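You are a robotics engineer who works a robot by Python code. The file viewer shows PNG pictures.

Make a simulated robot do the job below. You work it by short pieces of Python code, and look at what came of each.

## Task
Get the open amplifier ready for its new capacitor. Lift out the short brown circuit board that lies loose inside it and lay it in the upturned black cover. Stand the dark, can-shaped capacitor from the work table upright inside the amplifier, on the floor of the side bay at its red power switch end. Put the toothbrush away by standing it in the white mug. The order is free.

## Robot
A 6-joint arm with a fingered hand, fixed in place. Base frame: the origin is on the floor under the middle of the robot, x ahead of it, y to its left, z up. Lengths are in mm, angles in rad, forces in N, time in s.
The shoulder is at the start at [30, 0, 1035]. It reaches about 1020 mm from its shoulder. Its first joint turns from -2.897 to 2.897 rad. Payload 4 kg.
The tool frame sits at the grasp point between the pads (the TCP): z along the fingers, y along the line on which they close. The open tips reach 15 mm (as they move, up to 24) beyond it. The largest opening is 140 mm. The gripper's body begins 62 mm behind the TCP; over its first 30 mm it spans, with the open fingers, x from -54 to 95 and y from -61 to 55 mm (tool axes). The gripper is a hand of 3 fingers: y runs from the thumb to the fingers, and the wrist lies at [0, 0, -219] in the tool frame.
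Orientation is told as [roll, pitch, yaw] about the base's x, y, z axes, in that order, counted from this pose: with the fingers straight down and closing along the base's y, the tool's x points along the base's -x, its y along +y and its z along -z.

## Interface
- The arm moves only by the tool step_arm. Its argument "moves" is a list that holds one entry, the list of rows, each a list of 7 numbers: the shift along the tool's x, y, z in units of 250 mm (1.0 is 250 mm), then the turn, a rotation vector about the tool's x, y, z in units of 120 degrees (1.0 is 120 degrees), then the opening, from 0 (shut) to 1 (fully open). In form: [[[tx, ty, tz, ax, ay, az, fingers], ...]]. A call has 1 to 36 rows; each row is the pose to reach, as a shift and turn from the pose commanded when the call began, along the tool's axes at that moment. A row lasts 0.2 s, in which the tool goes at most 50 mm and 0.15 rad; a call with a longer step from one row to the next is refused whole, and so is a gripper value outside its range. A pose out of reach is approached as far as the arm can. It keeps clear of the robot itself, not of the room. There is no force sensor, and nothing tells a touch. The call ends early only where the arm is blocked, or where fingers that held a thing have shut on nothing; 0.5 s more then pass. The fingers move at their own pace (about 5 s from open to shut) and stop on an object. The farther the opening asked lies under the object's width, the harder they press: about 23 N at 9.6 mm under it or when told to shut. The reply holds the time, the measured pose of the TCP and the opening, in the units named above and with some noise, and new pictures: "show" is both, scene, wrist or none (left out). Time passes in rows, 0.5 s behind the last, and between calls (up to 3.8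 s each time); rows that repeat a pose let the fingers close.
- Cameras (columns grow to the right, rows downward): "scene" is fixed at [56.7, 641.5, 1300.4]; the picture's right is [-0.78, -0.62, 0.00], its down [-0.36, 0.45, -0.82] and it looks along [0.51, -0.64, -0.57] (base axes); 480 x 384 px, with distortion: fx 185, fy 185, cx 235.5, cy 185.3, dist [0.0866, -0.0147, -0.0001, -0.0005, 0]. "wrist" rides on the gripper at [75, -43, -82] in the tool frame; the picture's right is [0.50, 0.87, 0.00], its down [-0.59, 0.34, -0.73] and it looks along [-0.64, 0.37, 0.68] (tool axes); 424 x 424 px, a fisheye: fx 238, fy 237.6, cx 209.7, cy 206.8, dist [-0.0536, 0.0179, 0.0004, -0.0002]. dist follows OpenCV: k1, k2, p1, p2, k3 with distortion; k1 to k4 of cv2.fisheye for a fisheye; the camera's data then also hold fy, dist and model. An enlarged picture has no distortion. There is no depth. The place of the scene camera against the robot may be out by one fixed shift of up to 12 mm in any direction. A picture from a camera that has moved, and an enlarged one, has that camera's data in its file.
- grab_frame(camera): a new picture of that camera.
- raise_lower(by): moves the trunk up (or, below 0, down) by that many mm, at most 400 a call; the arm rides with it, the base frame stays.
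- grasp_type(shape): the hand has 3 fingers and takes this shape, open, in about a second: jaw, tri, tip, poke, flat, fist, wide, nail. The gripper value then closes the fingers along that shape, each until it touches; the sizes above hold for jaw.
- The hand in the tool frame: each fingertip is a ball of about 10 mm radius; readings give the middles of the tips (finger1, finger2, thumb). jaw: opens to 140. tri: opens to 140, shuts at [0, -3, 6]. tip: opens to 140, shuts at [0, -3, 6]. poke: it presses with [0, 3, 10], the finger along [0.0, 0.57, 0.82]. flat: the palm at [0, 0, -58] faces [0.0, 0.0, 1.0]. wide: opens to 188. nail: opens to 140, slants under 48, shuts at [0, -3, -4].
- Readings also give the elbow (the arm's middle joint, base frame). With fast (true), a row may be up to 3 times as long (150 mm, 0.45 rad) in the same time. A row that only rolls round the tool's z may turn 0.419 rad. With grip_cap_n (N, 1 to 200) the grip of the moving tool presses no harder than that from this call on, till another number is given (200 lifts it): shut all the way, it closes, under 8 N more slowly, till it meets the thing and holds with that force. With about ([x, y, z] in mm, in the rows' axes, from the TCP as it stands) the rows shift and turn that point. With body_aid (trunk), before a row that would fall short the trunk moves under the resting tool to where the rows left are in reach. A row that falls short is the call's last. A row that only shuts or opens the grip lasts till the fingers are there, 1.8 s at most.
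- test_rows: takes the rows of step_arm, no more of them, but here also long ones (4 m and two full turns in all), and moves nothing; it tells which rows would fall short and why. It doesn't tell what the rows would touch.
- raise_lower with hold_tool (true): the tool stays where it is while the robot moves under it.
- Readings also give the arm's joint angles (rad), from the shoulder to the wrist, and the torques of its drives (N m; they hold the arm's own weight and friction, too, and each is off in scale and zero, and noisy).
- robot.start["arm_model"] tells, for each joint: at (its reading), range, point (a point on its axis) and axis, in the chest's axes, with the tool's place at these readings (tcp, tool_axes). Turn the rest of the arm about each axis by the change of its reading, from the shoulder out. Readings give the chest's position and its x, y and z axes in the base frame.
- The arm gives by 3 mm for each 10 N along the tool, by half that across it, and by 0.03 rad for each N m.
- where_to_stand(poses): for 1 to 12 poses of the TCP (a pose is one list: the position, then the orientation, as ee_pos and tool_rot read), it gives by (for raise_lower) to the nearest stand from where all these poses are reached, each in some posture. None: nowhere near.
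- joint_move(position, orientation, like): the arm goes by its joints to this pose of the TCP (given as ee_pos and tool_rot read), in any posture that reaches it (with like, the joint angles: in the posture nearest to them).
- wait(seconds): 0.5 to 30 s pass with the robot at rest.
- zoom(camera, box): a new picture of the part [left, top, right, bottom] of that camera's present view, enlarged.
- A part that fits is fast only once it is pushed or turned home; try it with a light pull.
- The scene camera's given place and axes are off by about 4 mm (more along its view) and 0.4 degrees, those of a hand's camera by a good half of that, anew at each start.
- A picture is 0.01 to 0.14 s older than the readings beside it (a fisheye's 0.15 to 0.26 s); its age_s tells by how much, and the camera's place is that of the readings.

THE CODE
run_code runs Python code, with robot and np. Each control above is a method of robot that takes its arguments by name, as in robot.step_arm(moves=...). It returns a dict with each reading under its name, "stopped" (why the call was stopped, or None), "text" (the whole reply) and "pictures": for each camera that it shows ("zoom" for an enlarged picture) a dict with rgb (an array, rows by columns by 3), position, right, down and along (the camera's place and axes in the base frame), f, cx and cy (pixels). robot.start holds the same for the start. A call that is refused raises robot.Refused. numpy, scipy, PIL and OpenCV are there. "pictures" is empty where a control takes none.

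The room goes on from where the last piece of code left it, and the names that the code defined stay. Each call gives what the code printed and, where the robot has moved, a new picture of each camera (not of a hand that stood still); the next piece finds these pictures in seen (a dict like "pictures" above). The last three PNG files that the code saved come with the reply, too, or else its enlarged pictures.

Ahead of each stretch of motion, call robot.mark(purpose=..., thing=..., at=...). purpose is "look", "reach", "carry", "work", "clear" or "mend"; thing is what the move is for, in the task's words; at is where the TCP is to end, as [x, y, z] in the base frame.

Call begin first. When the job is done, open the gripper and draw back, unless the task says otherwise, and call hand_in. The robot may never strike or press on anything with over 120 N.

Request:
begin()

```text
The code runs in /workdir/runs/start0.
time: 0.0
ee_pos: [187.9, 291.7, 1064.8]
tool_rot: [0.002, 0.003, 0.0]
grip_width: 140.0
shape: jaw
fingertips: [[70.1, 40.4, 6.1], [-70.3, 40.0, 5.8], [0.3, -79.7, 6.3]]
joint angles: [-1.073, -0.244, 0.0, 1.89, 0.002, 1.569, -0.497]
joint torques: [-0.68, -6.59, 0.12, -11.65, -0.01, 0.1, -0.1]
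elbow: [-12.5, -78.9, 1391.0]
trunk travel left (down, up): [-35.0, 555.0]
chest position: [0.3, 0.2, 1034.5]
chest axes: [[1.0, -0.0002, -0.0001], [0.0002, 1.0, -0.0001], [0.0001, 0.0001, 1.0]]
at 0 s; pictures: scene, wrist
```

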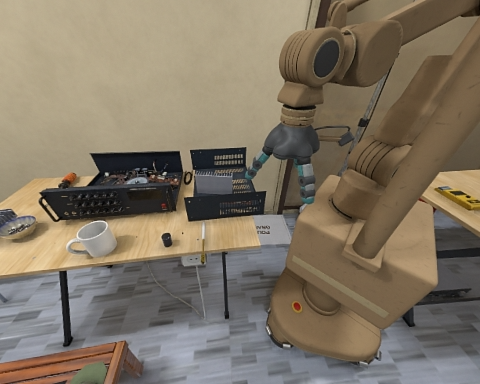

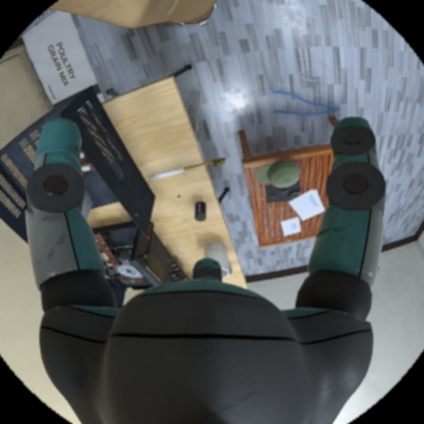

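```python
import json
s=robot.start
print({k:v for k,v in s.items() if k not in('pictures',)})
for c,p in s['pictures'].items():
    print(c,{k:v for k,v in p.items() if k!='rgb'})
r=robot.zoom(camera='scene',box=[20,130,280,290])
print({k:(v if k!='rgb' else v.shape) for k,v in r['pictures']['zoom'].items()})
r=robot.zoom(camera='scene',box=[80,140,190,225])
r=robot.zoom(camera='scene',box=[170,135,280,235])
```

```text
{'stopped': None, 'text': 'time: 0.0\nee_pos: [187.9, 291.7, 1064.8]\ntool_rot: [0.002, 0.003, 0.0]\ngrip_width: 140.0\nshape: jaw\nfingertips: [[70.1, 40.4, 6.1], [-70.3, 40.0, 5.8], [0.3, -79.7, 6.3]]\njoint angles: [-1.073, -0.244, 0.0, 1.89, 0.002, 1.569, -0.497]\njoint torques: [-0.68, -6.59, 0.12, -11.65, -0.01, 0.1, -0.1]\nelbow: [-12.5, -78.9, 1391.0]\ntrunk travel left (down, up): [-35.0, 555.0]\nchest position: [0.3, 0.2, 1034.5]\nchest axes: [[1.0, -0.0002, -0.0001], [0.0002, 1.0, -0.0001], [0.0001, 0.0001, 1.0]]', 'time': 0.0, 'ee_pos': [187.9, 291.7, 1064.8], 'tool_rot': [0.002, 0.003, 0.0], 'grip_width': 140.0, 'shape': 'jaw', 'fingertips': [[70.1, 40.4, 6.1], [-70.3, 40.0, 5.8], [0.3, -79.7, 6.3]], 'joint angles': [-1.073, -0.244, 0.0, 1.89, 0.002, 1.569, -0.497], 'joint torques': [-0.68, -6.59, 0.12, -11.65, -0.01, 0.1, -0.1], 'elbow': [-12.5, -78.9, 1391.0], 'trunk travel left (down, up)': [-35.0, 555.0], 'chest position': [0.3, 0.2, 1034.5], 'chest axes': [[1.0, -0.0002, -0.0001], [0.0002, 1.0, -0.0001], [0.0001, 0.0001, 1.0]], 'arm_model': {'at': [-1.07373, -0.24382, 0.0, 1.89072, 0.00157, 1.56957, -0.4969], 'range': [[-2.86234, 2.86234], [-0.90757, 1.46608], [0.0, 0.0], [0.48869, 2.9147], [-2.86234, 2.86234], [-2.00713, 2.00713], [-3.00197, 3.00197]], 'point': [[29.9, -0.1, -165.4], [29.9, -0.1, 0.2], [17.4, -23.3, 106.2], [-12.0, -77.4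, 353.5], [140.1, 203.0, 247.8], [187.8, 290.9, 247.9], [187.7, 291.0, 182.9]], 'axis': [[0.0001, 0.0001, -1.0], [0.0, 0.0, 0.0], [0.0, 0.0, 0.0], [0.0, 0.0, 0.0], [0.4769, 0.879, 0.0001], [-0.879, 0.4769, 0.0016], [-0.0008, 0.0019, -1.0]], 'slides': [False, False, False, False, False, False, False], 'tcp': [187.6, 291.3, 28.8], 'tool_axes': [[-1.0, 0.0001, 0.0008], [0.0001, 1.0, 0.0019], [-0.0008, 0.0019, -1.0]]}}
scene {'position': array([  56.7,  641.5, 1300.4]), 'right': array([-0.7821, -0.6231,  0.    ]), 'down': array([-0.3575,  0.4487, -0.8191]), 'along': array([ 0.5104, -0.6406, -0.5737]), 'f': 185.0, 'cx': 235.5, 'cy': 185.3, 'fy': 185.0, 'dist': array([ 0.0866, -0.0147, -0.0001, -0.0005,  0.    ]), 'model': 'radial', 'age_s': 0.114}
wrist {'position': array([ 113.1,  248.6, 1144.6]), 'right': array([-0.4992,  0.8665,  0.0032]), 'down': array([0.5886, 0.3364, 0.7351]), 'along': array([ 0.6359,  0.3689, -0.6779]), 'f': 238.0, 'cx': 209.7, 'cy': 206.8, 'fy': 237.6, 'dist': array([-0.0536,  0.0179,  0.0004, -0.0002]), 'model': 'fisheye', 'age_s': 0.189}
{'position': array([  56.7,  641.5, 1300.4]), 'right': array([-0.7821, -0.6231,  0.    ]), 'down': array([-0.3575,  0.4487, -0.8191]), 'along': array([ 0.5104, -0.6406, -0.5737]), 'f': 365.0, 'cx': 392.6, 'cy': 145.4, 'age_s': 0.114, 'rgb': (384, 480, 3)}
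at 0 s; pictures: 002_zoom.png, 003_zoom.png, 004_zoom.png
```

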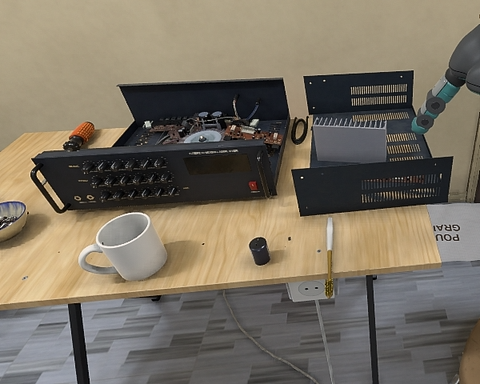

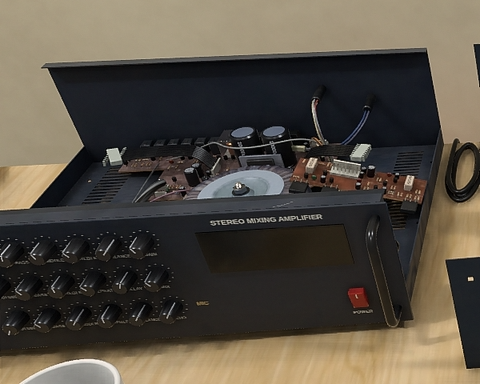

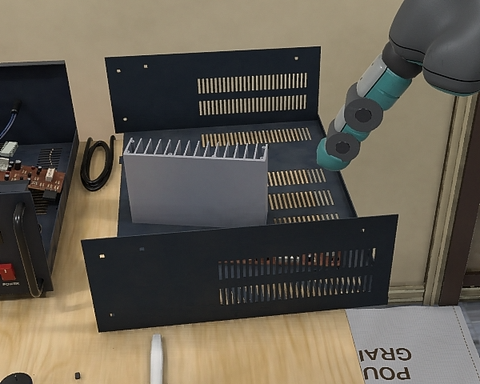

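```python
import cv2, os
from PIL import Image
print(os.getcwd(), os.listdir('.'))
Z={}
def zoom(cam,box,name,scale=2):
    r=robot.zoom(camera=cam,box=box)
    p=r['pictures']['zoom']; Z[name]=p
    im=cv2.resize(p['rgb'],None,fx=scale,fy=scale,interpolation=cv2.INTER_CUBIC)
    Image.fromarray(im).save(name+'.png')
    print(name,{k:(np.round(v,4) if k not in('rgb','model') else (v.shape if k=='rgb' else v)) for k,v in p.items()})
    return p
zoom('scene',[135,165,185,205],'s_board')
zoom('scene',[150,212,230,276],'s_cap')
zoom('wrist',[130,130,250,250],'w_cap')
```

```text
/workdir/runs/start0 ['now.json', '.link', '.new', '.mark', '.shown', 'printed.txt', 'pics']
s_board {'position': array([  56.7,  641.5, 1300.4]), 'right': array([-0.7821, -0.6231,  0.    ]), 'down': array([-0.3575,  0.4487, -0.8191]), 'along': array([ 0.5104, -0.6406, -0.5737]), 'f': np.float64(1791.2), 'cx': np.float64(957.4), 'cy': np.float64(194.9), 'age_s': np.float64(0.114), 'rgb': (384, 480, 3)}
s_cap {'position': array([  56.7,  641.5, 1300.4]), 'right': array([-0.7821, -0.6231,  0.    ]), 'down': array([-0.3575,  0.4487, -0.8191]), 'along': array([ 0.5104, -0.6406, -0.5737]), 'f': np.float64(1131.7), 'cx': np.float64(512.7), 'cy': np.float64(-160.3), 'age_s': np.float64(0.114), 'rgb': (384, 480, 3)}
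w_cap {'position': array([ 113.1,  248.6, 1144.6]), 'right': array([-0.4992,  0.8665,  0.0032]), 'down': array([0.5886, 0.3364, 0.7351]), 'along': array([ 0.6359,  0.3689, -0.6779]), 'f': np.float64(776.1), 'cx': np.float64(284.5), 'cy': np.float64(274.0), 'age_s': np.float64(0.189), 'rgb': (424, 424, 3)}
at 0 s; pictures: s_board.png, s_cap.png, w_cap.png
```

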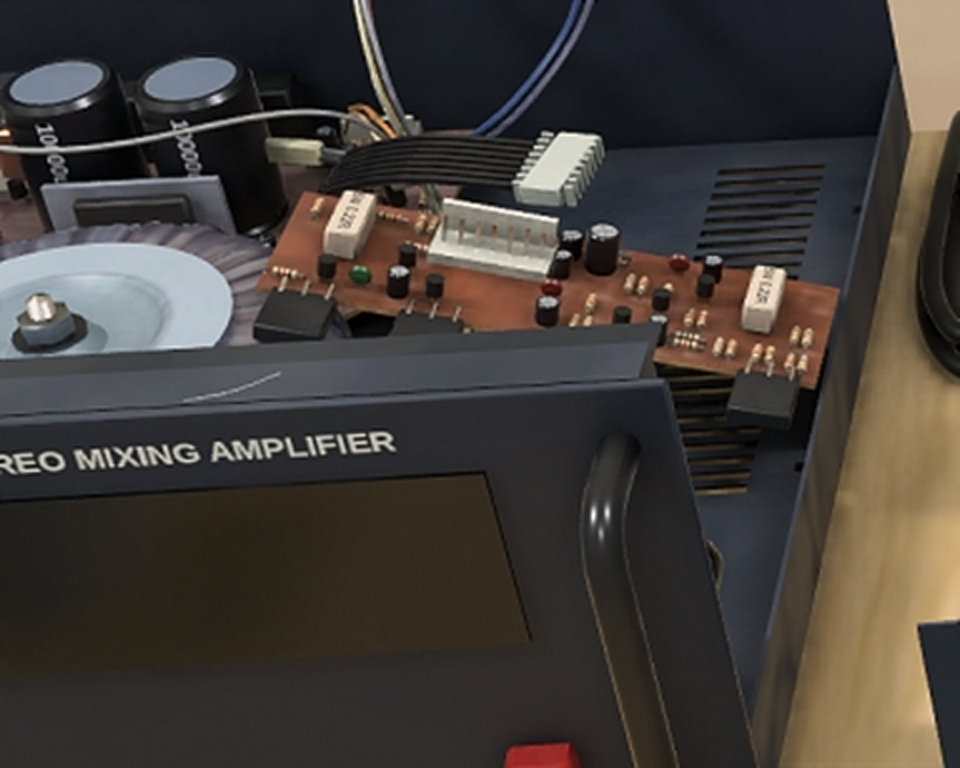

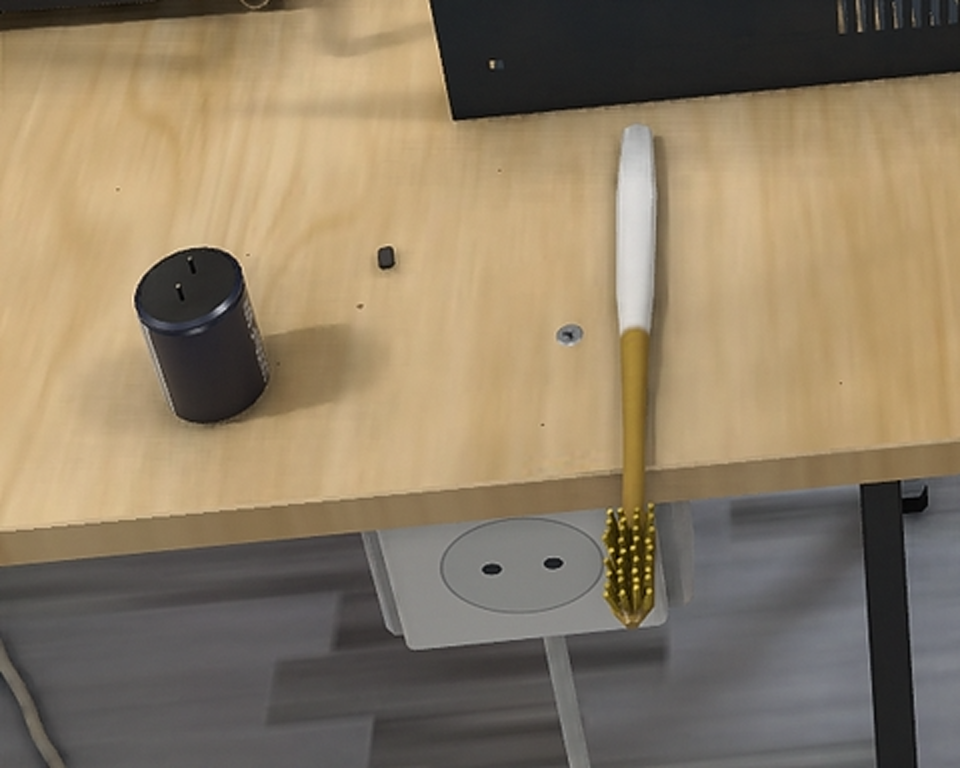

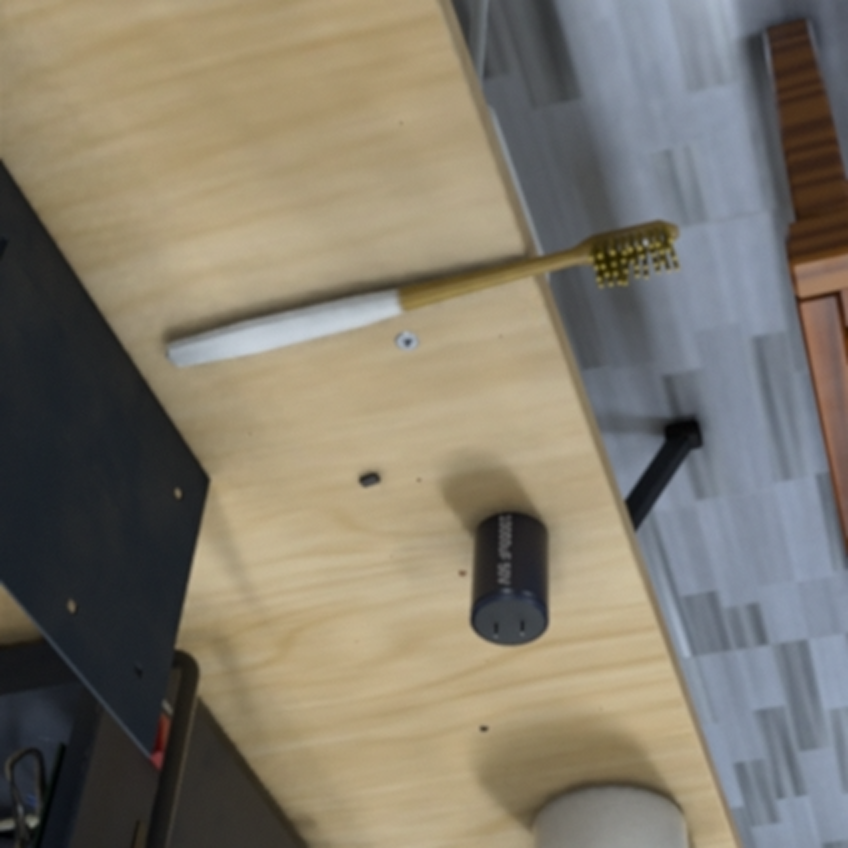

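```python
np.set_printoptions(precision=1,suppress=True,linewidth=150)
def cam_R(p):
    R=np.array([p['right'],p['down'],p['along']],float).T
    u,_,vt=np.linalg.svd(R); return u@vt
def ray(p,u,v,scale=1):
    if scale!=1:
        u=(u+0.5)/scale-0.5; v=(v+0.5)/scale-0.5
    K=np.array([[p['f'],0,p['cx']],[0,p.get('fy',p['f']),p['cy']],[0,0,1]],float)
    pt=np.array([[[u,v]]],float)
    if 'dist' in p and p.get('model')=='fisheye':
        x,y=cv2.fisheye.undistortPoints(pt,K,np.array(p['dist'],float))[0,0]
    elif 'dist' in p:
        x,y=cv2.undistortPoints(pt,K,np.array(p['dist'],float))[0,0]
    else:
        x=(u-p['cx'])/p['f']; y=(v-p['cy'])/p['f']
    d=cam_R(p)@np.array([x,y,1.]); return np.array(p['position'],float),d/np.linalg.norm(d)
def proj(p,P,scale=1):
    P=np.atleast_2d(np.array(P,float)); Q=(P-p['position'])@cam_R(p)
    K=np.array([[p['f'],0,p['cx']],[0,p.get('fy',p['f']),p['cy']],[0,0,1]],float)
    if p.get('model')=='fisheye':
        uv=cv2.fisheye.projectPoints(Q.reshape(-1,1,3),np.zeros(3),np.zeros(3),K,np.array(p['dist'],float))[0].reshape(-1,2)
    elif 'dist' in p:
        uv=cv2.projectPoints(Q.reshape(-1,1,3),np.zeros(3),np.zeros(3),K,np.array(p['dist'],float))[0].reshape(-1,2)
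    else:
        uv=Q[:,:2]/Q[:,2:]*p['f']+[p['cx'],p['cy']]
    return (uv+0.5)*scale-0.5
def tri(*rays):
    A=np.zeros((3,3));b=np.zeros(3)
    for o,d in rays:
        M=np.eye(3)-np.outer(d,d);A+=M;b+=M@o
    P=np.linalg.solve(A,b)
    return P,np.array([np.linalg.norm(np.cross(P-o,d)) for o,d in rays])
def onz(r,z):
    o,d=r; return o+d*(z-o[2])/d[2]
def zr(n,u,v): return ray(Z[n],u,v,2)
for nm,a,b in [('screw',(569,334),(406,341)),('chip',(386,257),(370,480)),('speck',(360,306),(419,480)),('speck2',(840,382),(401,123)),('coverc',(453,120),(209,480)),('hole',(495,65),(178,493)),('tb end',(636,127),(170,354)),('tb mid',(634,331),(400,299)),('tb tip',(632,626),(677,229)),('pin1',(191,258),(496,637)),('pin2',(179,286),(522,635)),('speck3',(118,189),(483,728))]:
    print(nm,*tri(zr('s_cap',*a),zr('w_cap',*b)))
zoom('scene',[60,212,130,268],'s_mug')
zoom('wrist',[85,200,195,310],'w_amp')
zoom('wrist',[0,70,170,240],'w_cov');
```

```text
screw [446.1 373.1 730.7] [6.3 6.3]
chip [513.2 390.1 732.2] [6.6 6.6]
speck [505.4 406.8 730.5] [6.4 6.4]
speck2 [367.9 334.5 732.4] [6.1 6.1]
coverc [544.4 337.5 731. ] [6.5 6.5]
hole [532.6 325.1 754.4] [6.7 6.7]
tb end [489.2 303.5 735.3] [7.1 7.1]
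tb mid [427.6 362.3 735.5] [6.8 6.8]
tb tip [358.9 428.8 731.5] [5.7 5.7]
pin1 [517.1 447.9 782. ] [6.1 6.1]
pin2 [511.5 455.9 781.6] [6. 6.]
speck3 [536.  454.4 806.7] [3.8 3.8]
s_mug {'position': array([  56.7,  641.5, 1300.4]), 'right': array([-0.8, -0.6,  0. ]), 'down': array([-0.4,  0.4, -0.8]), 'along': array([ 0.5, -0.6, -0.6]), 'f': np.float64(1305.0), 'cx': np.float64(1180.7), 'cy': np.float64(-177.9), 'age_s': np.float64(0.114), 'rgb': (384, 480, 3)}
w_amp {'position': array([ 113.1,  248.6, 1144.6]), 'right': array([-0.5,  0.9,  0. ]), 'down': array([0.6, 0.3, 0.7]), 'along': array([ 0.6,  0.4, -0.7]), 'f': np.float64(730.1), 'cx': np.float64(469.1), 'cy': np.float64(29.0), 'age_s': np.float64(0.189), 'rgb': (424, 424, 3)}
w_cov {'position': array([ 113.1,  248.6, 1144.6]), 'right': array([-0.5,  0.9,  0. ]), 'down': array([0.6, 0.3, 0.7]), 'along': array([ 0.6,  0.4, -0.7]), 'f': np.float64(292.0), 'cx': np.float64(473.4), 'cy': np.float64(336.4), 'age_s': np.float64(0.189), 'rgb': (424, 424, 3)}
at 0 s; pictures: s_mug.png, w_amp.png, w_cov.png
```

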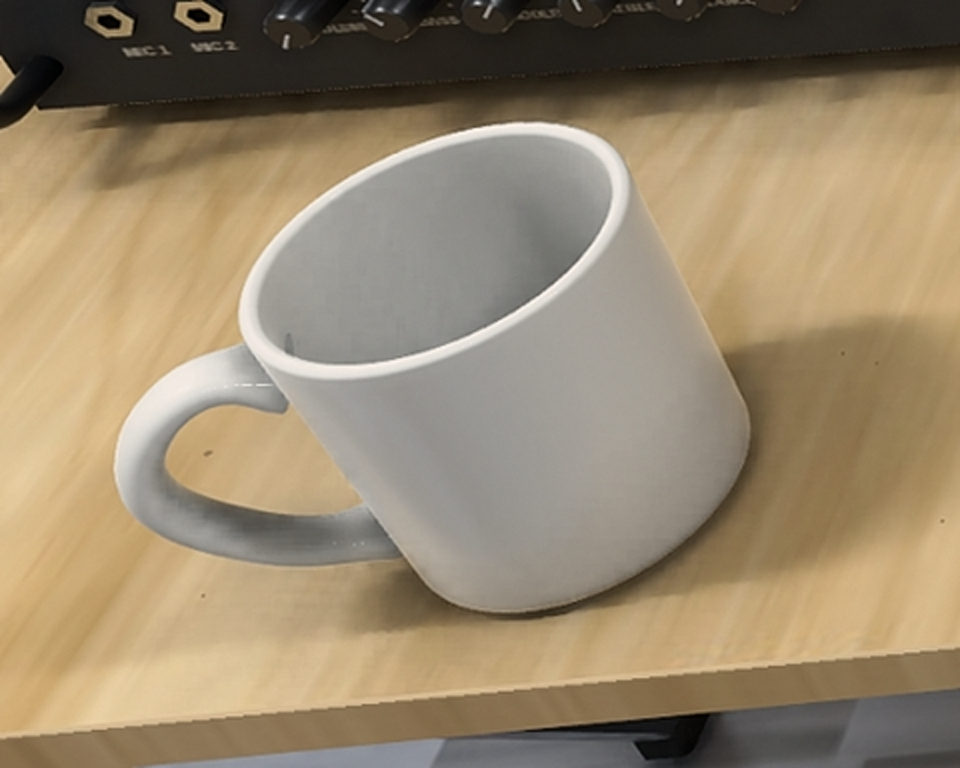

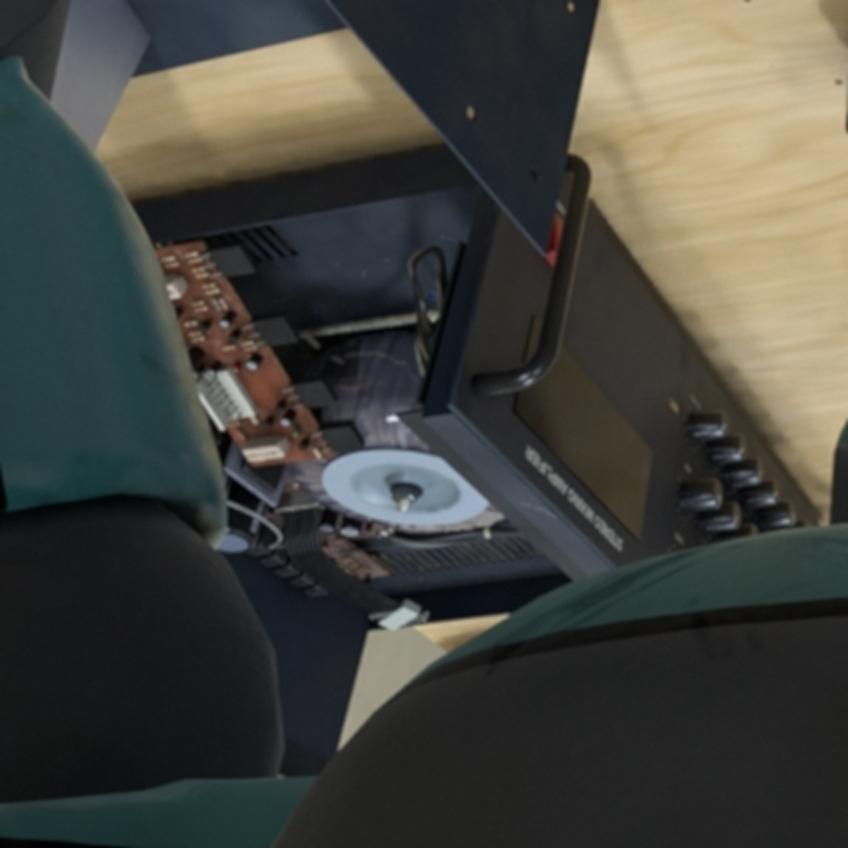

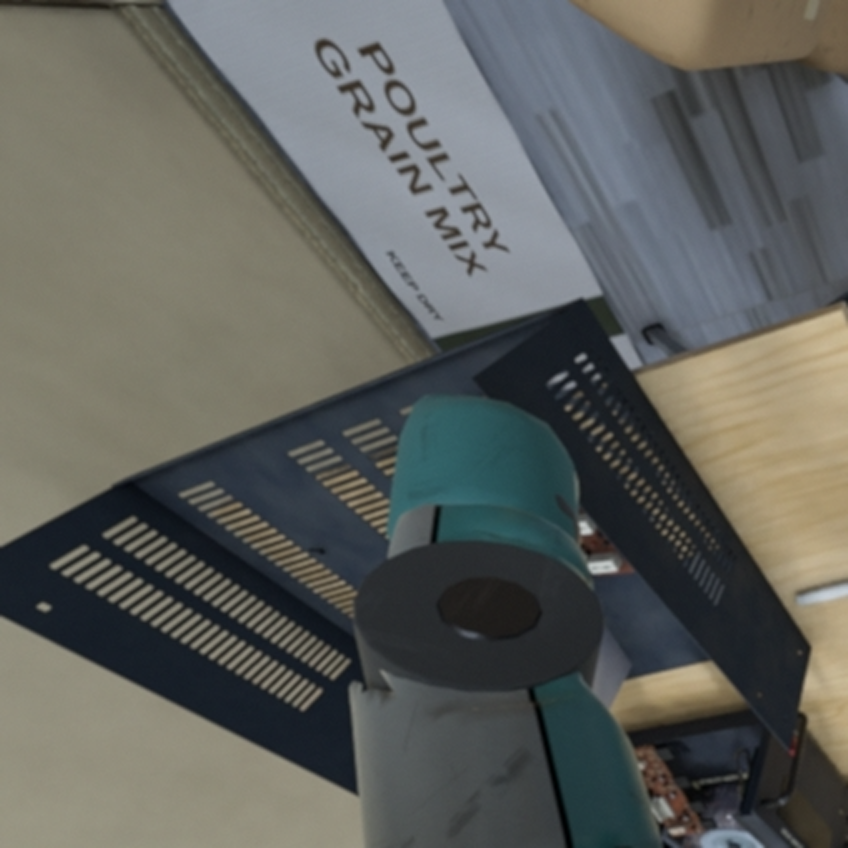

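```python
for nm,a,b in [('bolt',(38,298),(405,503)),('res L',(352,218),(263,451)),('res R',(765,293),(175,290)),('board corner R front',(818,388),(203,243)),('trans R',(764,395),(236,262)),('trans L',(296,312),(340,437)),('panel top corner',(660,323),(398,414)),('panel corner2',(664,380),(452,405)),('conn',(495,235),(226,397))]:
    print(nm,*tri(zr('s_board',*a),zr('w_amp',*b)))
zt=731
e1=onz(zr('s_cap',0,532),zt);e2=onz(zr('s_cap',960,441),zt);e3=onz(zr('s_mug',0,738),zt)
print(e1,e2,e3,np.degrees(np.arctan2(*(e3-e2)[[1,0]])))
zoom('scene',[235,110,365,214],'s_hand')
zoom('scene',[180,145,275,221],'s_cov')
zoom('scene',[120,145,200,215],'s_amp');
```

```text
bolt [858.4 361.4 813.8] [8.8 8.8]
res L [844.  288.3 808.5] [6.9 6.9]
res R [763.  226.4 784.9] [8.8 8.8]
board corner R front [740.6 230.7 769.6] [6.8 6.8]
trans R [740.2 246.2 775.4] [7.4 7.4]
trans L [821.5 318.4 804.2] [7.5 7.5]
panel top corner [649.2 318.8 874.1] [6.9 6.9]
panel corner2 [625.9 333.5 877.6] [6.9 6.9]
conn [822.6 263.3 798. ] [8.2 8.2]
[528.1 519.3 731. ] [333.6 325.3 731. ] [720.3 710.6 731. ] 44.90162813510042
s_hand {'position': array([  56.7,  641.5, 1300.4]), 'right': array([-0.8, -0.6,  0. ]), 'down': array([-0.4,  0.4, -0.8]), 'along': array([ 0.5, -0.6, -0.6]), 'f': np.float64(690.5), 'cx': np.float64(7.6), 'cy': np.float64(277.1), 'age_s': np.float64(0.114), 'rgb': (384, 480, 3)}
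s_cov {'position': array([  56.7,  641.5, 1300.4]), 'right': array([-0.8, -0.6,  0. ]), 'down': array([-0.4,  0.4, -0.8]), 'along': array([ 0.5, -0.6, -0.6]), 'f': np.float64(937.9), 'cx': np.float64(279.7), 'cy': np.float64(203.3), 'age_s': np.float64(0.114), 'rgb': (384, 480, 3)}
s_amp {'position': array([  56.7,  641.5, 1300.4]), 'right': array([-0.8, -0.6,  0. ]), 'down': array([-0.4,  0.4, -0.8]), 'along': array([ 0.5, -0.6, -0.6]), 'f': np.float64(1021.8), 'cx': np.float64(646.7), 'cy': np.float64(220.7), 'age_s': np.float64(0.114), 'rgb': (384, 480, 3)}
at 0 s; pictures: s_hand.png, s_cov.png, s_amp.png
```

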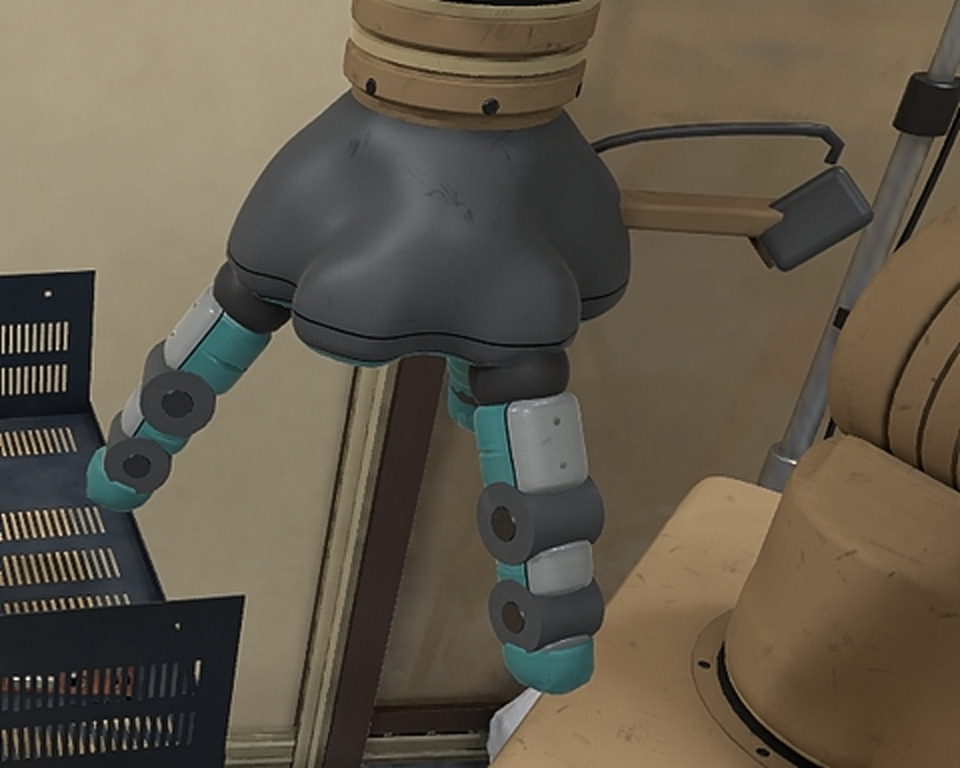

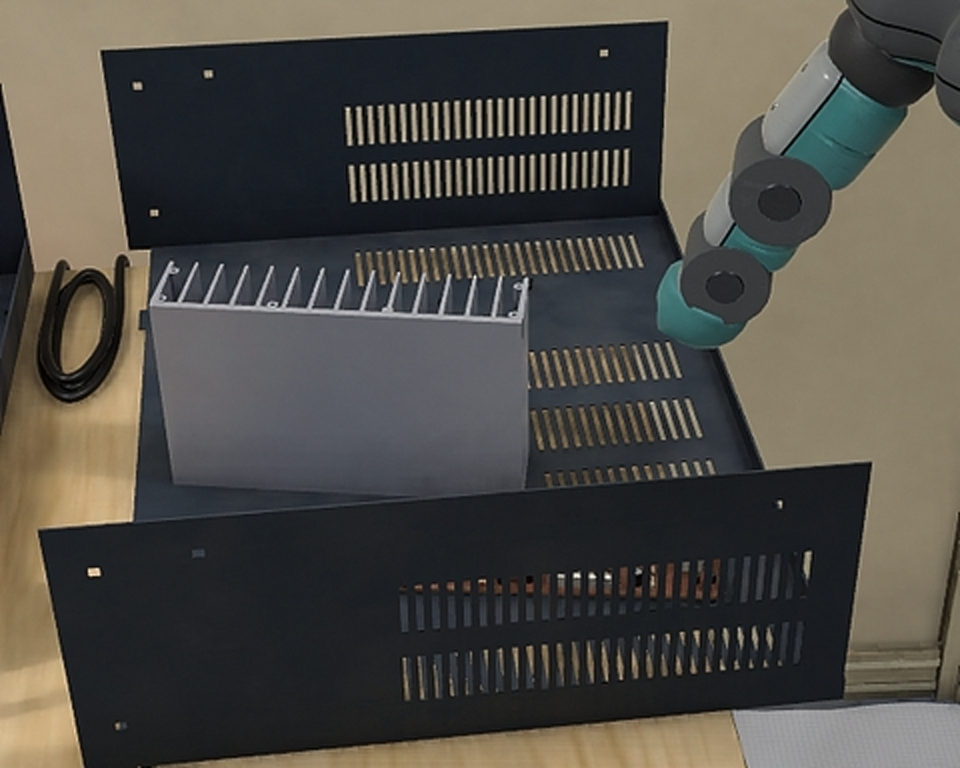

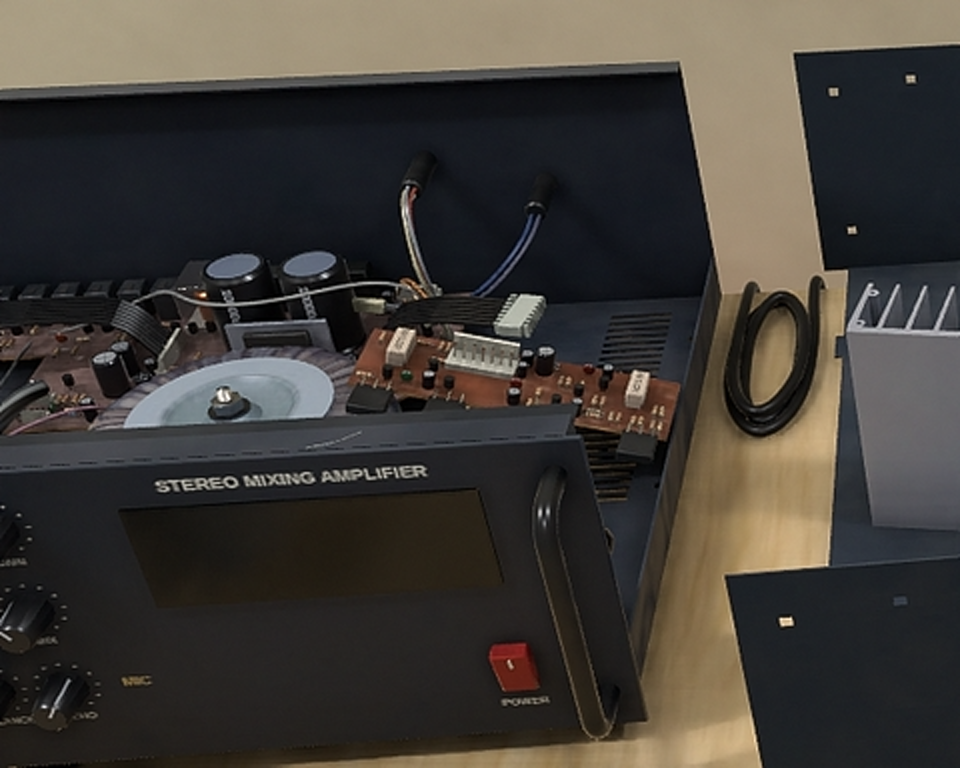

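```python
from scipy.spatial.transform import Rotation as Rot, Slerp
R0=np.diag([-1.,1,-1])
def rpy2R(rpy): return Rot.from_euler('xyz',rpy).as_matrix()@R0
def R2rpy(R): return Rot.from_matrix(R@R0.T).as_euler('xyz')
R=rpy2R(s['tool_rot']);P=np.array(s['ee_pos'])
tips=P+np.array(s['fingertips'])@R.T
print(tips,proj(Z['s_hand'],tips,2),proj(Z['s_cov'],tips,2),proj(Z['s_hand'],[P+R@[75,-43,-82],P+R@[0,0,-109],P+R@[0,0,-58]],2))
U=np.array([1,1,0])/2**.5;V=np.array([1,-1,0])/2**.5;Zv=np.array([0,0,1.])
T=np.array([U,V,Zv])
def uv(P): return np.array(P)@T.T
def xy(Q): return np.array(Q,float)@T
print('cover',[uv(onz(zr('s_cov',*a),732)) for a in [(130,248),(661,214),(843,699),(84,768)]])
print('cover top',[uv(onz(zr('s_cov',*a),862)) for a in [(102,51),(668,22),(871,463),(39,531)]])
print('sink base',[uv(onz(zr('s_cov',*a),733)) for a in [(174,483),(525,501)]])
for z in (840,850,860):print('sink top',[uv(onz(zr('s_cov',*a),z)) for a in [(151,305),(524,321),(529,279),(168,263)]])
print('amp',[uv(onz(zr('s_amp',*a),740)) for a in [(648,720),(0,757),(702,297)]])
print('amp top',[uv(onz(zr('s_amp',*a),876)) for a in [(581,436),(0,472),(679,62),(0,90)]])
print('mug',[uv(onz(zr('s_mug',*a),830)) for a in [(240,315),(630,175),(400,160),(470,345)]])
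print('board',uv([[844,288.3,808.5],[763,226.4,784.9],[740.6,230.7,769.6],[858.4,361.4,813.8]]))
print('cap',uv([514,452,782]),'tb',uv([[489.2,303.5,735],[358.9,428.8,731.5]]),'shoulder',uv([30,0,1035]),'tcp',uv(P))
for tilt in (0,10,14,20):
    Rt=Rot.from_rotvec(V*np.radians(tilt)).as_matrix()@Rot.from_euler('z',np.radians(45)).as_matrix()@R0
    print(tilt,np.round(Rt[:,2],2).tolist(),robot.where_to_stand(poses=[[795,260,795,*R2rpy(Rt)]])['text'])
```

```text
[[ 117.8  332.1 1059. ]
 [ 258.2  331.7 1058.9]
 [ 187.6  212.  1058.3]] [[560.1 693.9]
 [127.  513.3]
 [490.4 436.3]] [[1299.4  596.1]
 [ 711.1  350.8]
 [1204.7  246.2]] [[767.8 289.4]
 [452.9 173.9]
 [420.7 349.2]]
cover [array([640.5, 587.5, 732. ]), array([316.8, 592.9, 732. ]), array([305.6, 160.6, 732. ]), array([627.7, 156. , 732. ])]
cover top [array([638.6, 581.9, 862. ]), array([317.9, 585.8, 862. ]), array([306.8, 156.9, 862. ]), array([625.1, 150.3, 862. ])]
sink base [array([601.2, 347.5, 733. ]), array([428.8, 313.3, 733. ])]
sink top [array([599., 343., 840.]), array([428.4, 309.8, 840. ]), array([422.5, 346.5, 840. ]), array([593.4, 380.7, 840. ])]
sink top [array([596.7, 326.6, 850. ]), array([429.8, 294.1, 850. ]), array([424., 330., 850.]), array([591.2, 363.5, 850. ])]
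sink top [array([594.4, 310.1, 860. ]), array([431.3, 278.3, 860. ]), array([425.6, 313.5, 860. ]), array([589. , 346.2, 860. ])]
amp [array([682.4, 217.8, 740. ]), array([931.6, 224.7, 740. ]), array([701.5, 550.4, 740. ])]
amp top [array([682.7, 221.4, 876. ]), array([883.5, 221.7, 876. ]), array([690. , 546.9, 876. ]), array([1009.6,  551. ,  876. ])]
mug [array([933.1,  41.8, 830. ]), array([862.6,  77.6, 830. ]), array([920.7,  89.1, 830. ]), array([876.4,  26.6, 830. ])]
board [[800.7 392.9 808.5]
 [699.6 379.4 784.9]
 [686.8 360.6 769.6]
 [862.5 351.4 813.8]]
cap [683.1  43.8 782. ] tb [[560.5 131.3 735. ]
 [557.  -49.4 731.5]] shoulder [  21.2   21.2 1035. ] tcp [ 339.1  -73.4 1064.8]
0 [0.0, 0.0, -1.0] by: None
10 [0.12, 0.12, -0.98] by: None
14 [0.17, 0.17, -0.97] by: None
20 [0.24, 0.24, -0.94] by: 0.0
at 0 s; pictures: scene, wrist
```

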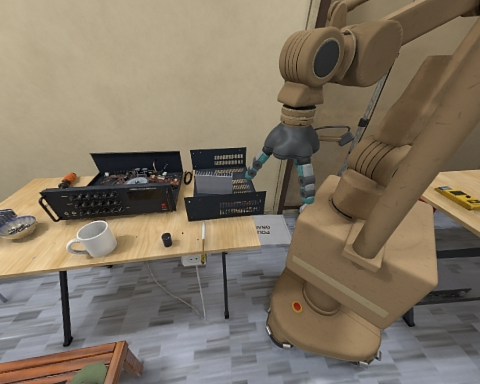

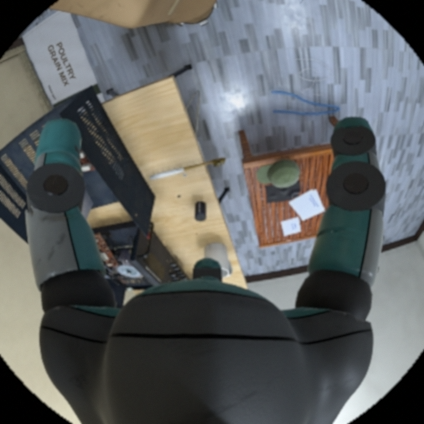

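```python
from scipy.interpolate import CubicSpline, PchipInterpolator
cmd={'P':np.array([187.8,291.5,1064.3]),'R':rpy2R([0.002,0.001,0.0]),'g':1.0}
def Rz(d): return Rot.from_euler('z',np.radians(d)).as_matrix()
def ori(yaw,tilt=0,az=0):
    # tool down with yaw, fingers leaned by tilt toward azimuth az
    a=np.radians(az); ax=np.array([np.sin(a),-np.cos(a),0])
    return Rot.from_rotvec(ax*np.radians(tilt)).as_matrix()@Rz(yaw)@R0
def plan(way,v=38,w=0.115,acc=13,blend=35,hold=0,vend=None):
    # way: list of (P,R,g); smooth path with rounded corners
    Ps=[cmd['P']]+[np.array(x[0],float) for x in way]; Rs=[cmd['R']]+[x[1] for x in way]; gs=[cmd['g']]+[x[2] for x in way]
    L=[max(np.linalg.norm(Ps[i+1]-Ps[i]),Rot.from_matrix(Rs[i].T@Rs[i+1]).magnitude()*v/w,1e-3) for i in range(len(way))]
    S=np.r_[0,np.cumsum(L)]; tot=S[-1]
    q=Rot.from_matrix(np.array(Rs)).as_quat()
    for i in range(1,len(q)):
        if q[i]@q[i-1]<0:q[i]*=-1
    X=np.c_[np.array(Ps),q,gs]
    def lin(t): return np.array([np.interp(t,S,X[:,k]) for k in range(8)])
    def f(t):
        for i in range(1,len(S)-1):
            b=min(blend[i-1] if hasattr(blend,'__len__') else blend,L[i-1]/2 if i>1 else L[i-1],L[i]/2 if i<len(S)-2 else L[i])
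            if abs(t-S[i])<b:
                k=(t-S[i]+b)/(2*b); return (1-k)**2*lin(S[i]-b)+2*k*(1-k)*X[i]+k*k*lin(S[i]+b)
        return lin(t)
    a0,a1=(acc if hasattr(acc,'__len__') else (acc,acc))
    n=1
    while True:
        st=np.minimum(np.minimum(a0*(np.arange(n)+1),a1*(n-np.arange(n))),v).astype(float)
        if st.sum()>=tot: break
        n+=1
    ts=np.cumsum(st)*tot/st.sum()
    out=[]
    for t in ts:
        x=f(t); out.append((x[:3],Rot.from_quat(x[3:7]).as_matrix(),float(np.clip(x[7],0,1))))
    return out+[out[-1]]*hold
def rows_of(path):
    return [[*(cmd['R'].T@(P-cmd['P'])/250).tolist(),*(Rot.from_matrix(cmd['R'].T@R).as_rotvec()/np.radians(120)).tolist(),g] for P,R,g in path]
def test(path):
    print(len(path),'rows:',robot.test_rows(moves=[rows_of(path)])['text'])
log=[]
def go(path,**k):
    global last
    r=robot.step_arm(moves=[rows_of(path)],**k); last=r
    cmd['P'],cmd['R'],cmd['g']=path[-1]
    print(r['text']); print('stopped',r['stopped'],'err',np.array(r['ee_pos'])-cmd['P'],'deg',np.degrees(Rot.from_matrix(rpy2R(r['tool_rot'])@cmd['R'].T).as_rotvec()).round(2).tolist())
    log.append((dict(cmd),r)); return r
A=xy([660,300,950])
p=plan([(xy([540,165,1030]),ori(-14,9,30),1.0),(A,ori(-23,15,30),1.0)],blend=120)
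test(p)
print(np.array([uv(x[0]) for x in p]))
```

```text
16 rows: every row is in reach
fingertips at the last pose, as now bent (base frame): [[632.0, 319.0, 941.0], [758.0, 263.0, 963.0], [651.0, 183.0, 927.0]]
[[ 346.9  -63.9 1062.9]
 [ 362.9  -45.  1060.2]
 [ 386.2  -17.3 1056.2]
 [ 409.5   10.3 1052.3]
 [ 432.8   38.  1048.3]
 [ 456.1   65.6 1044.3]
 [ 479.4   93.1 1039.9]
 [ 502.5  120.3 1034. ]
 [ 525.4  147.  1026.4]
 [ 548.1  173.3 1017.2]
 [ 570.7  199.1 1006.4]
 [ 593.   224.6  993.9]
 [ 615.2  249.6  979.9]
 [ 637.3  274.5  965.1]
 [ 652.4  291.5  955. ]
 [ 660.   300.   950. ]]
at 0 s; pictures: scene, wrist
```

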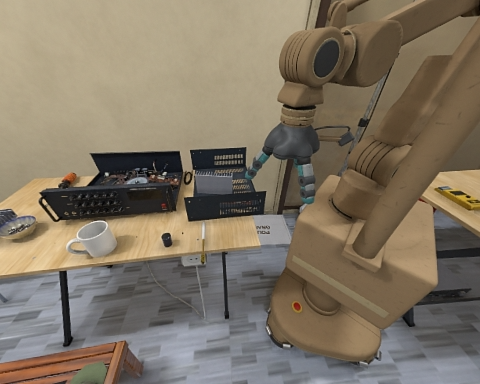

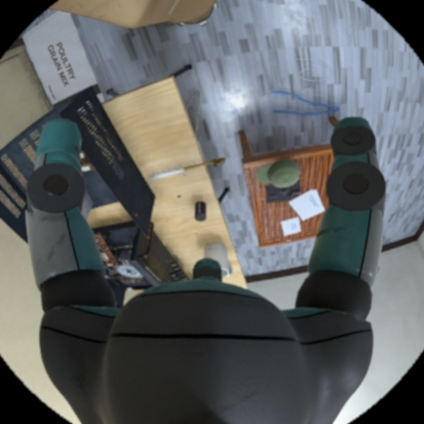

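```python
robot.mark(purpose='reach',thing='short brown circuit board',at=A.tolist())
go(p)
WA=robot.grab_frame(camera='wrist')['pictures']['wrist'];Z['WA']=WA
Image.fromarray(cv2.resize(WA['rgb'],None,fx=2,fy=2,interpolation=cv2.INTER_CUBIC)).save('WA.png')
def zoomat(cam,P,half,name):
    pc=robot.grab_frame(camera=cam)['pictures'][cam]
    c=proj(pc,P)[0]; H,W=pc['rgb'].shape[:2]; hx=half*W/H
    cx=np.clip(c[0],hx,W-hx);cy=np.clip(c[1],half,H-half)
    return zoom(cam,[int(round(x)) for x in (cx-hx,cy-half,cx+hx,cy+half)],name)
zoomat('wrist',[795,260,790],60,'A_board')
zoomat('scene',A+[0,0,-20],48,'sA_hand');
```

```text
time: 3.7
ee_pos: [679.4, 254.3, 948.5]
tool_rot: [0.211, -0.154, -0.419]
grip_width: 140.0
shape: jaw
fingertips: [[70.1, 40.4, 6.1], [-70.3, 40.0, 5.8], [0.3, -79.7, 6.3]]
joint angles: [-0.36, 0.719, 0.0, 2.028, 0.045, 1.314, -0.817]
joint torques: [-1.55, -26.01, 0.13, -11.4, -0.13, -0.26, -0.07]
elbow: [252.7, 82.8, 1311.4]
joints allow a turn about the tool's z of: [3.84, -2.094]
trunk travel left (down, up): [-35.0, 555.0]
chest position: [0.3, 0.2, 1034.5]
chest axes: [[1.0, 0.0, -0.0001], [0.0, 1.0, -0.0001], [0.0001, 0.0001, 1.0]]
stopped None err [ 0.6 -0.3 -1.5] deg [0.07, 0.12, -0.06]
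A_board {'position': array([ 578.5,  234.4, 1007.2]), 'right': array([-0.1,  1. ,  0.1]), 'down': array([ 0.5, -0. ,  0.9]), 'along': array([ 0.9,  0.2, -0.5]), 'f': np.float64(704.8), 'cx': np.float64(287.2), 'cy': np.float64(438.1), 'age_s': np.float64(0.193), 'rgb': (424, 424, 3)}
sA_hand {'position': array([  56.7,  641.5, 1300.4]), 'right': array([-0.8, -0.6,  0. ]), 'down': array([-0.4,  0.4, -0.8]), 'along': array([ 0.5, -0.6, -0.6]), 'f': np.float64(747.0), 'cx': np.float64(468.5), 'cy': np.float64(280.3), 'age_s': np.float64(0.118), 'rgb': (384, 480, 3)}
at 4 s; pictures: scene, wrist, WA.png, A_board.png, sA_hand.png
```

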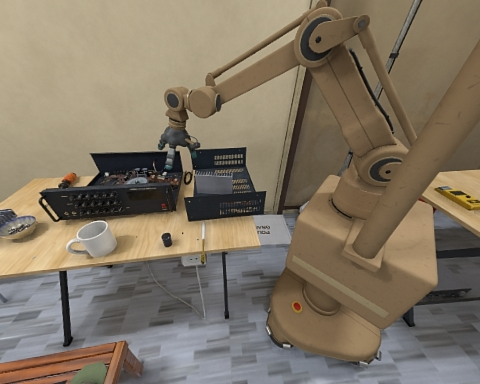

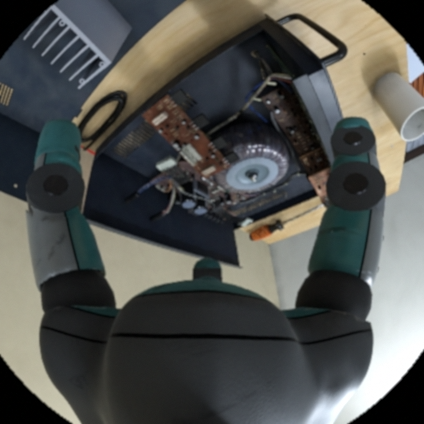

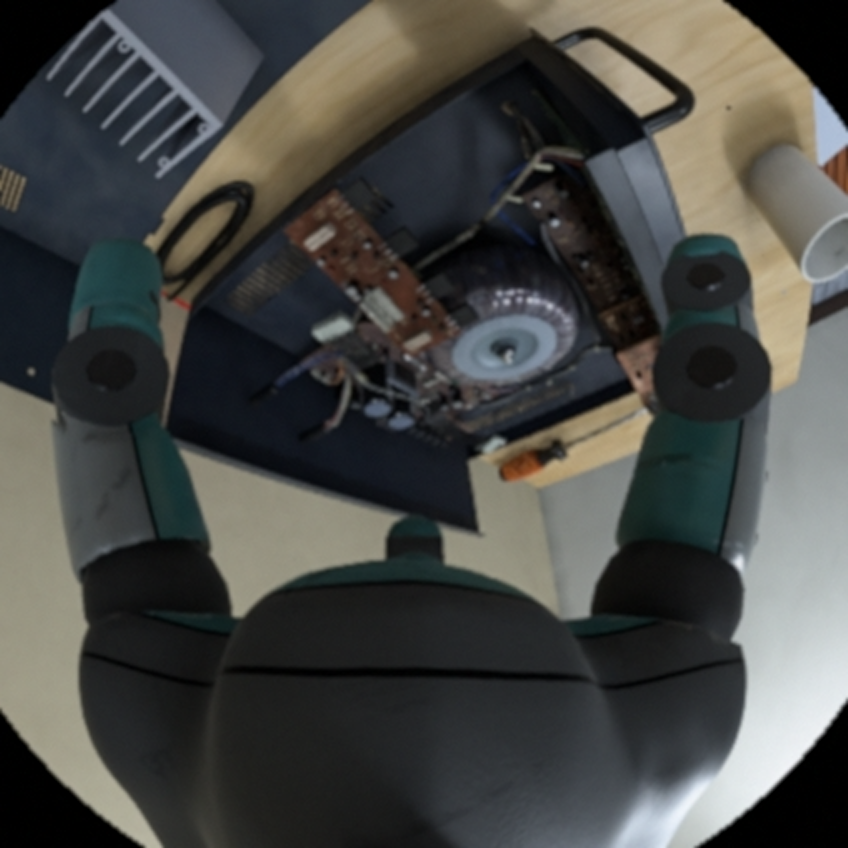

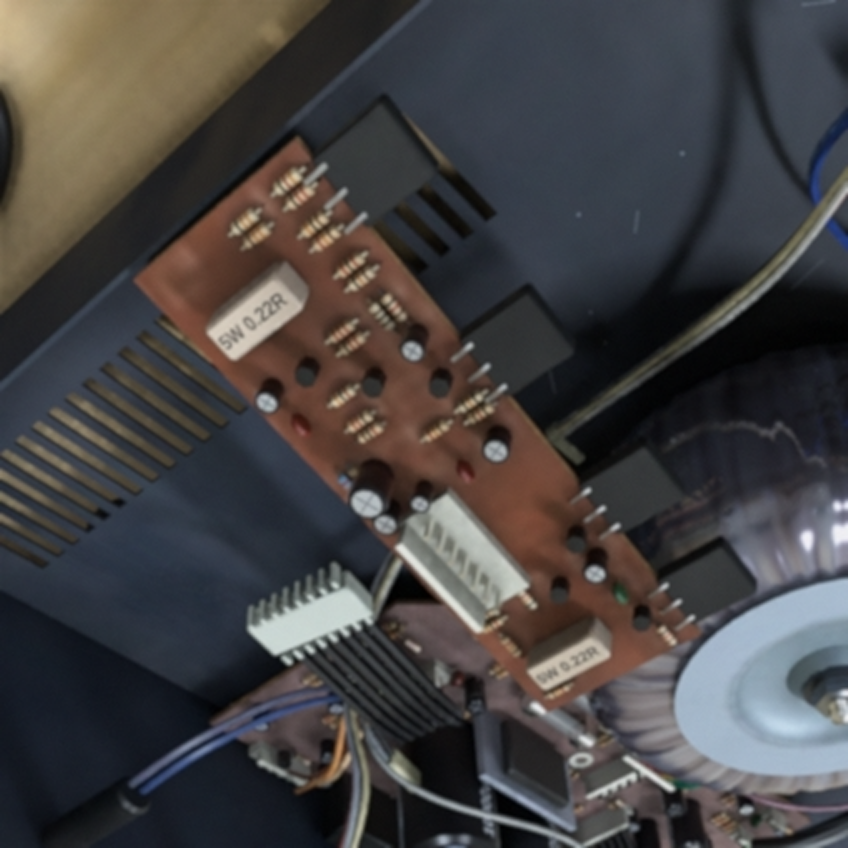

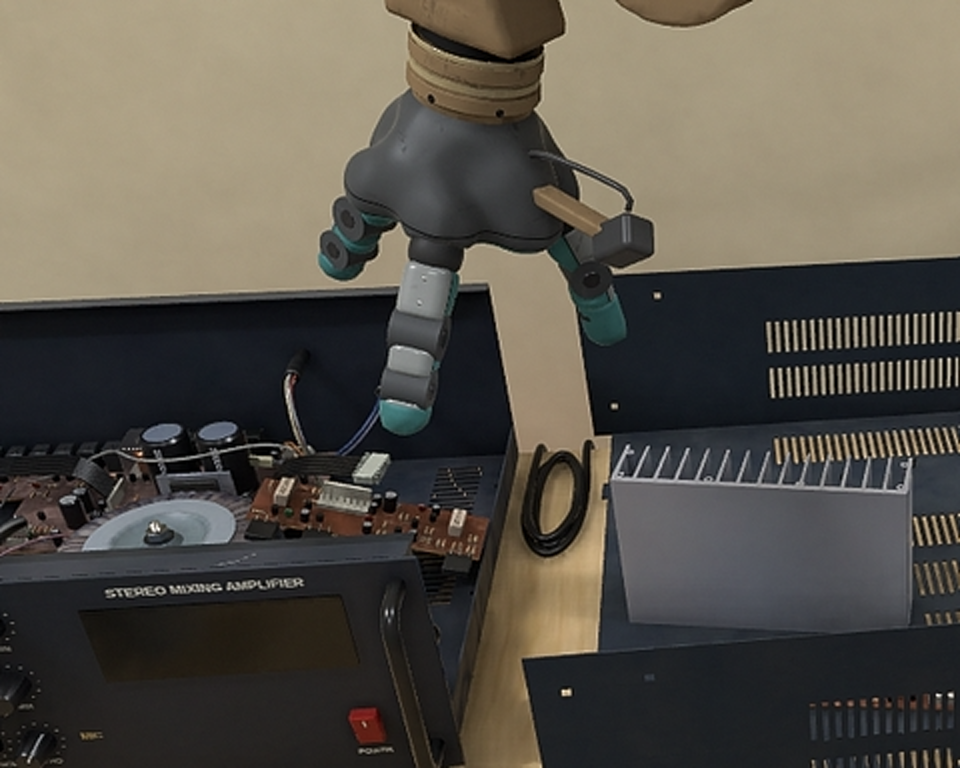

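```python
zoom('wrist',[175,0,345,170],'A_bay')
zoom('wrist',[320,40,424,144],'A_mug')
zoom('wrist',[15,0,135,120],'A_sink');
```

```text
A_bay {'position': array([ 578.5,  234.4, 1007.2]), 'right': array([-0.1,  1. ,  0.1]), 'down': array([ 0.5, -0. ,  0.9]), 'along': array([ 0.9,  0.2, -0.5]), 'f': np.float64(300.4), 'cx': np.float64(89.9), 'cy': np.float64(471.1), 'age_s': np.float64(0.193), 'rgb': (424, 424, 3)}
A_mug {'position': array([ 578.5,  234.4, 1007.2]), 'right': array([-0.1,  1. ,  0.1]), 'down': array([ 0.5, -0. ,  0.9]), 'along': array([ 0.9,  0.2, -0.5]), 'f': np.float64(229.6), 'cx': np.float64(-68.6), 'cy': np.float64(492.2), 'age_s': np.float64(0.193), 'rgb': (424, 424, 3)}
A_sink {'position': array([ 578.5,  234.4, 1007.2]), 'right': array([-0.1,  1. ,  0.1]), 'down': array([ 0.5, -0. ,  0.9]), 'along': array([ 0.9,  0.2, -0.5]), 'f': np.float64(235.7), 'cx': np.float64(505.2), 'cy': np.float64(505.2), 'age_s': np.float64(0.193), 'rgb': (424, 424, 3)}
at 4 s; pictures: A_bay.png, A_mug.png, A_sink.png
```

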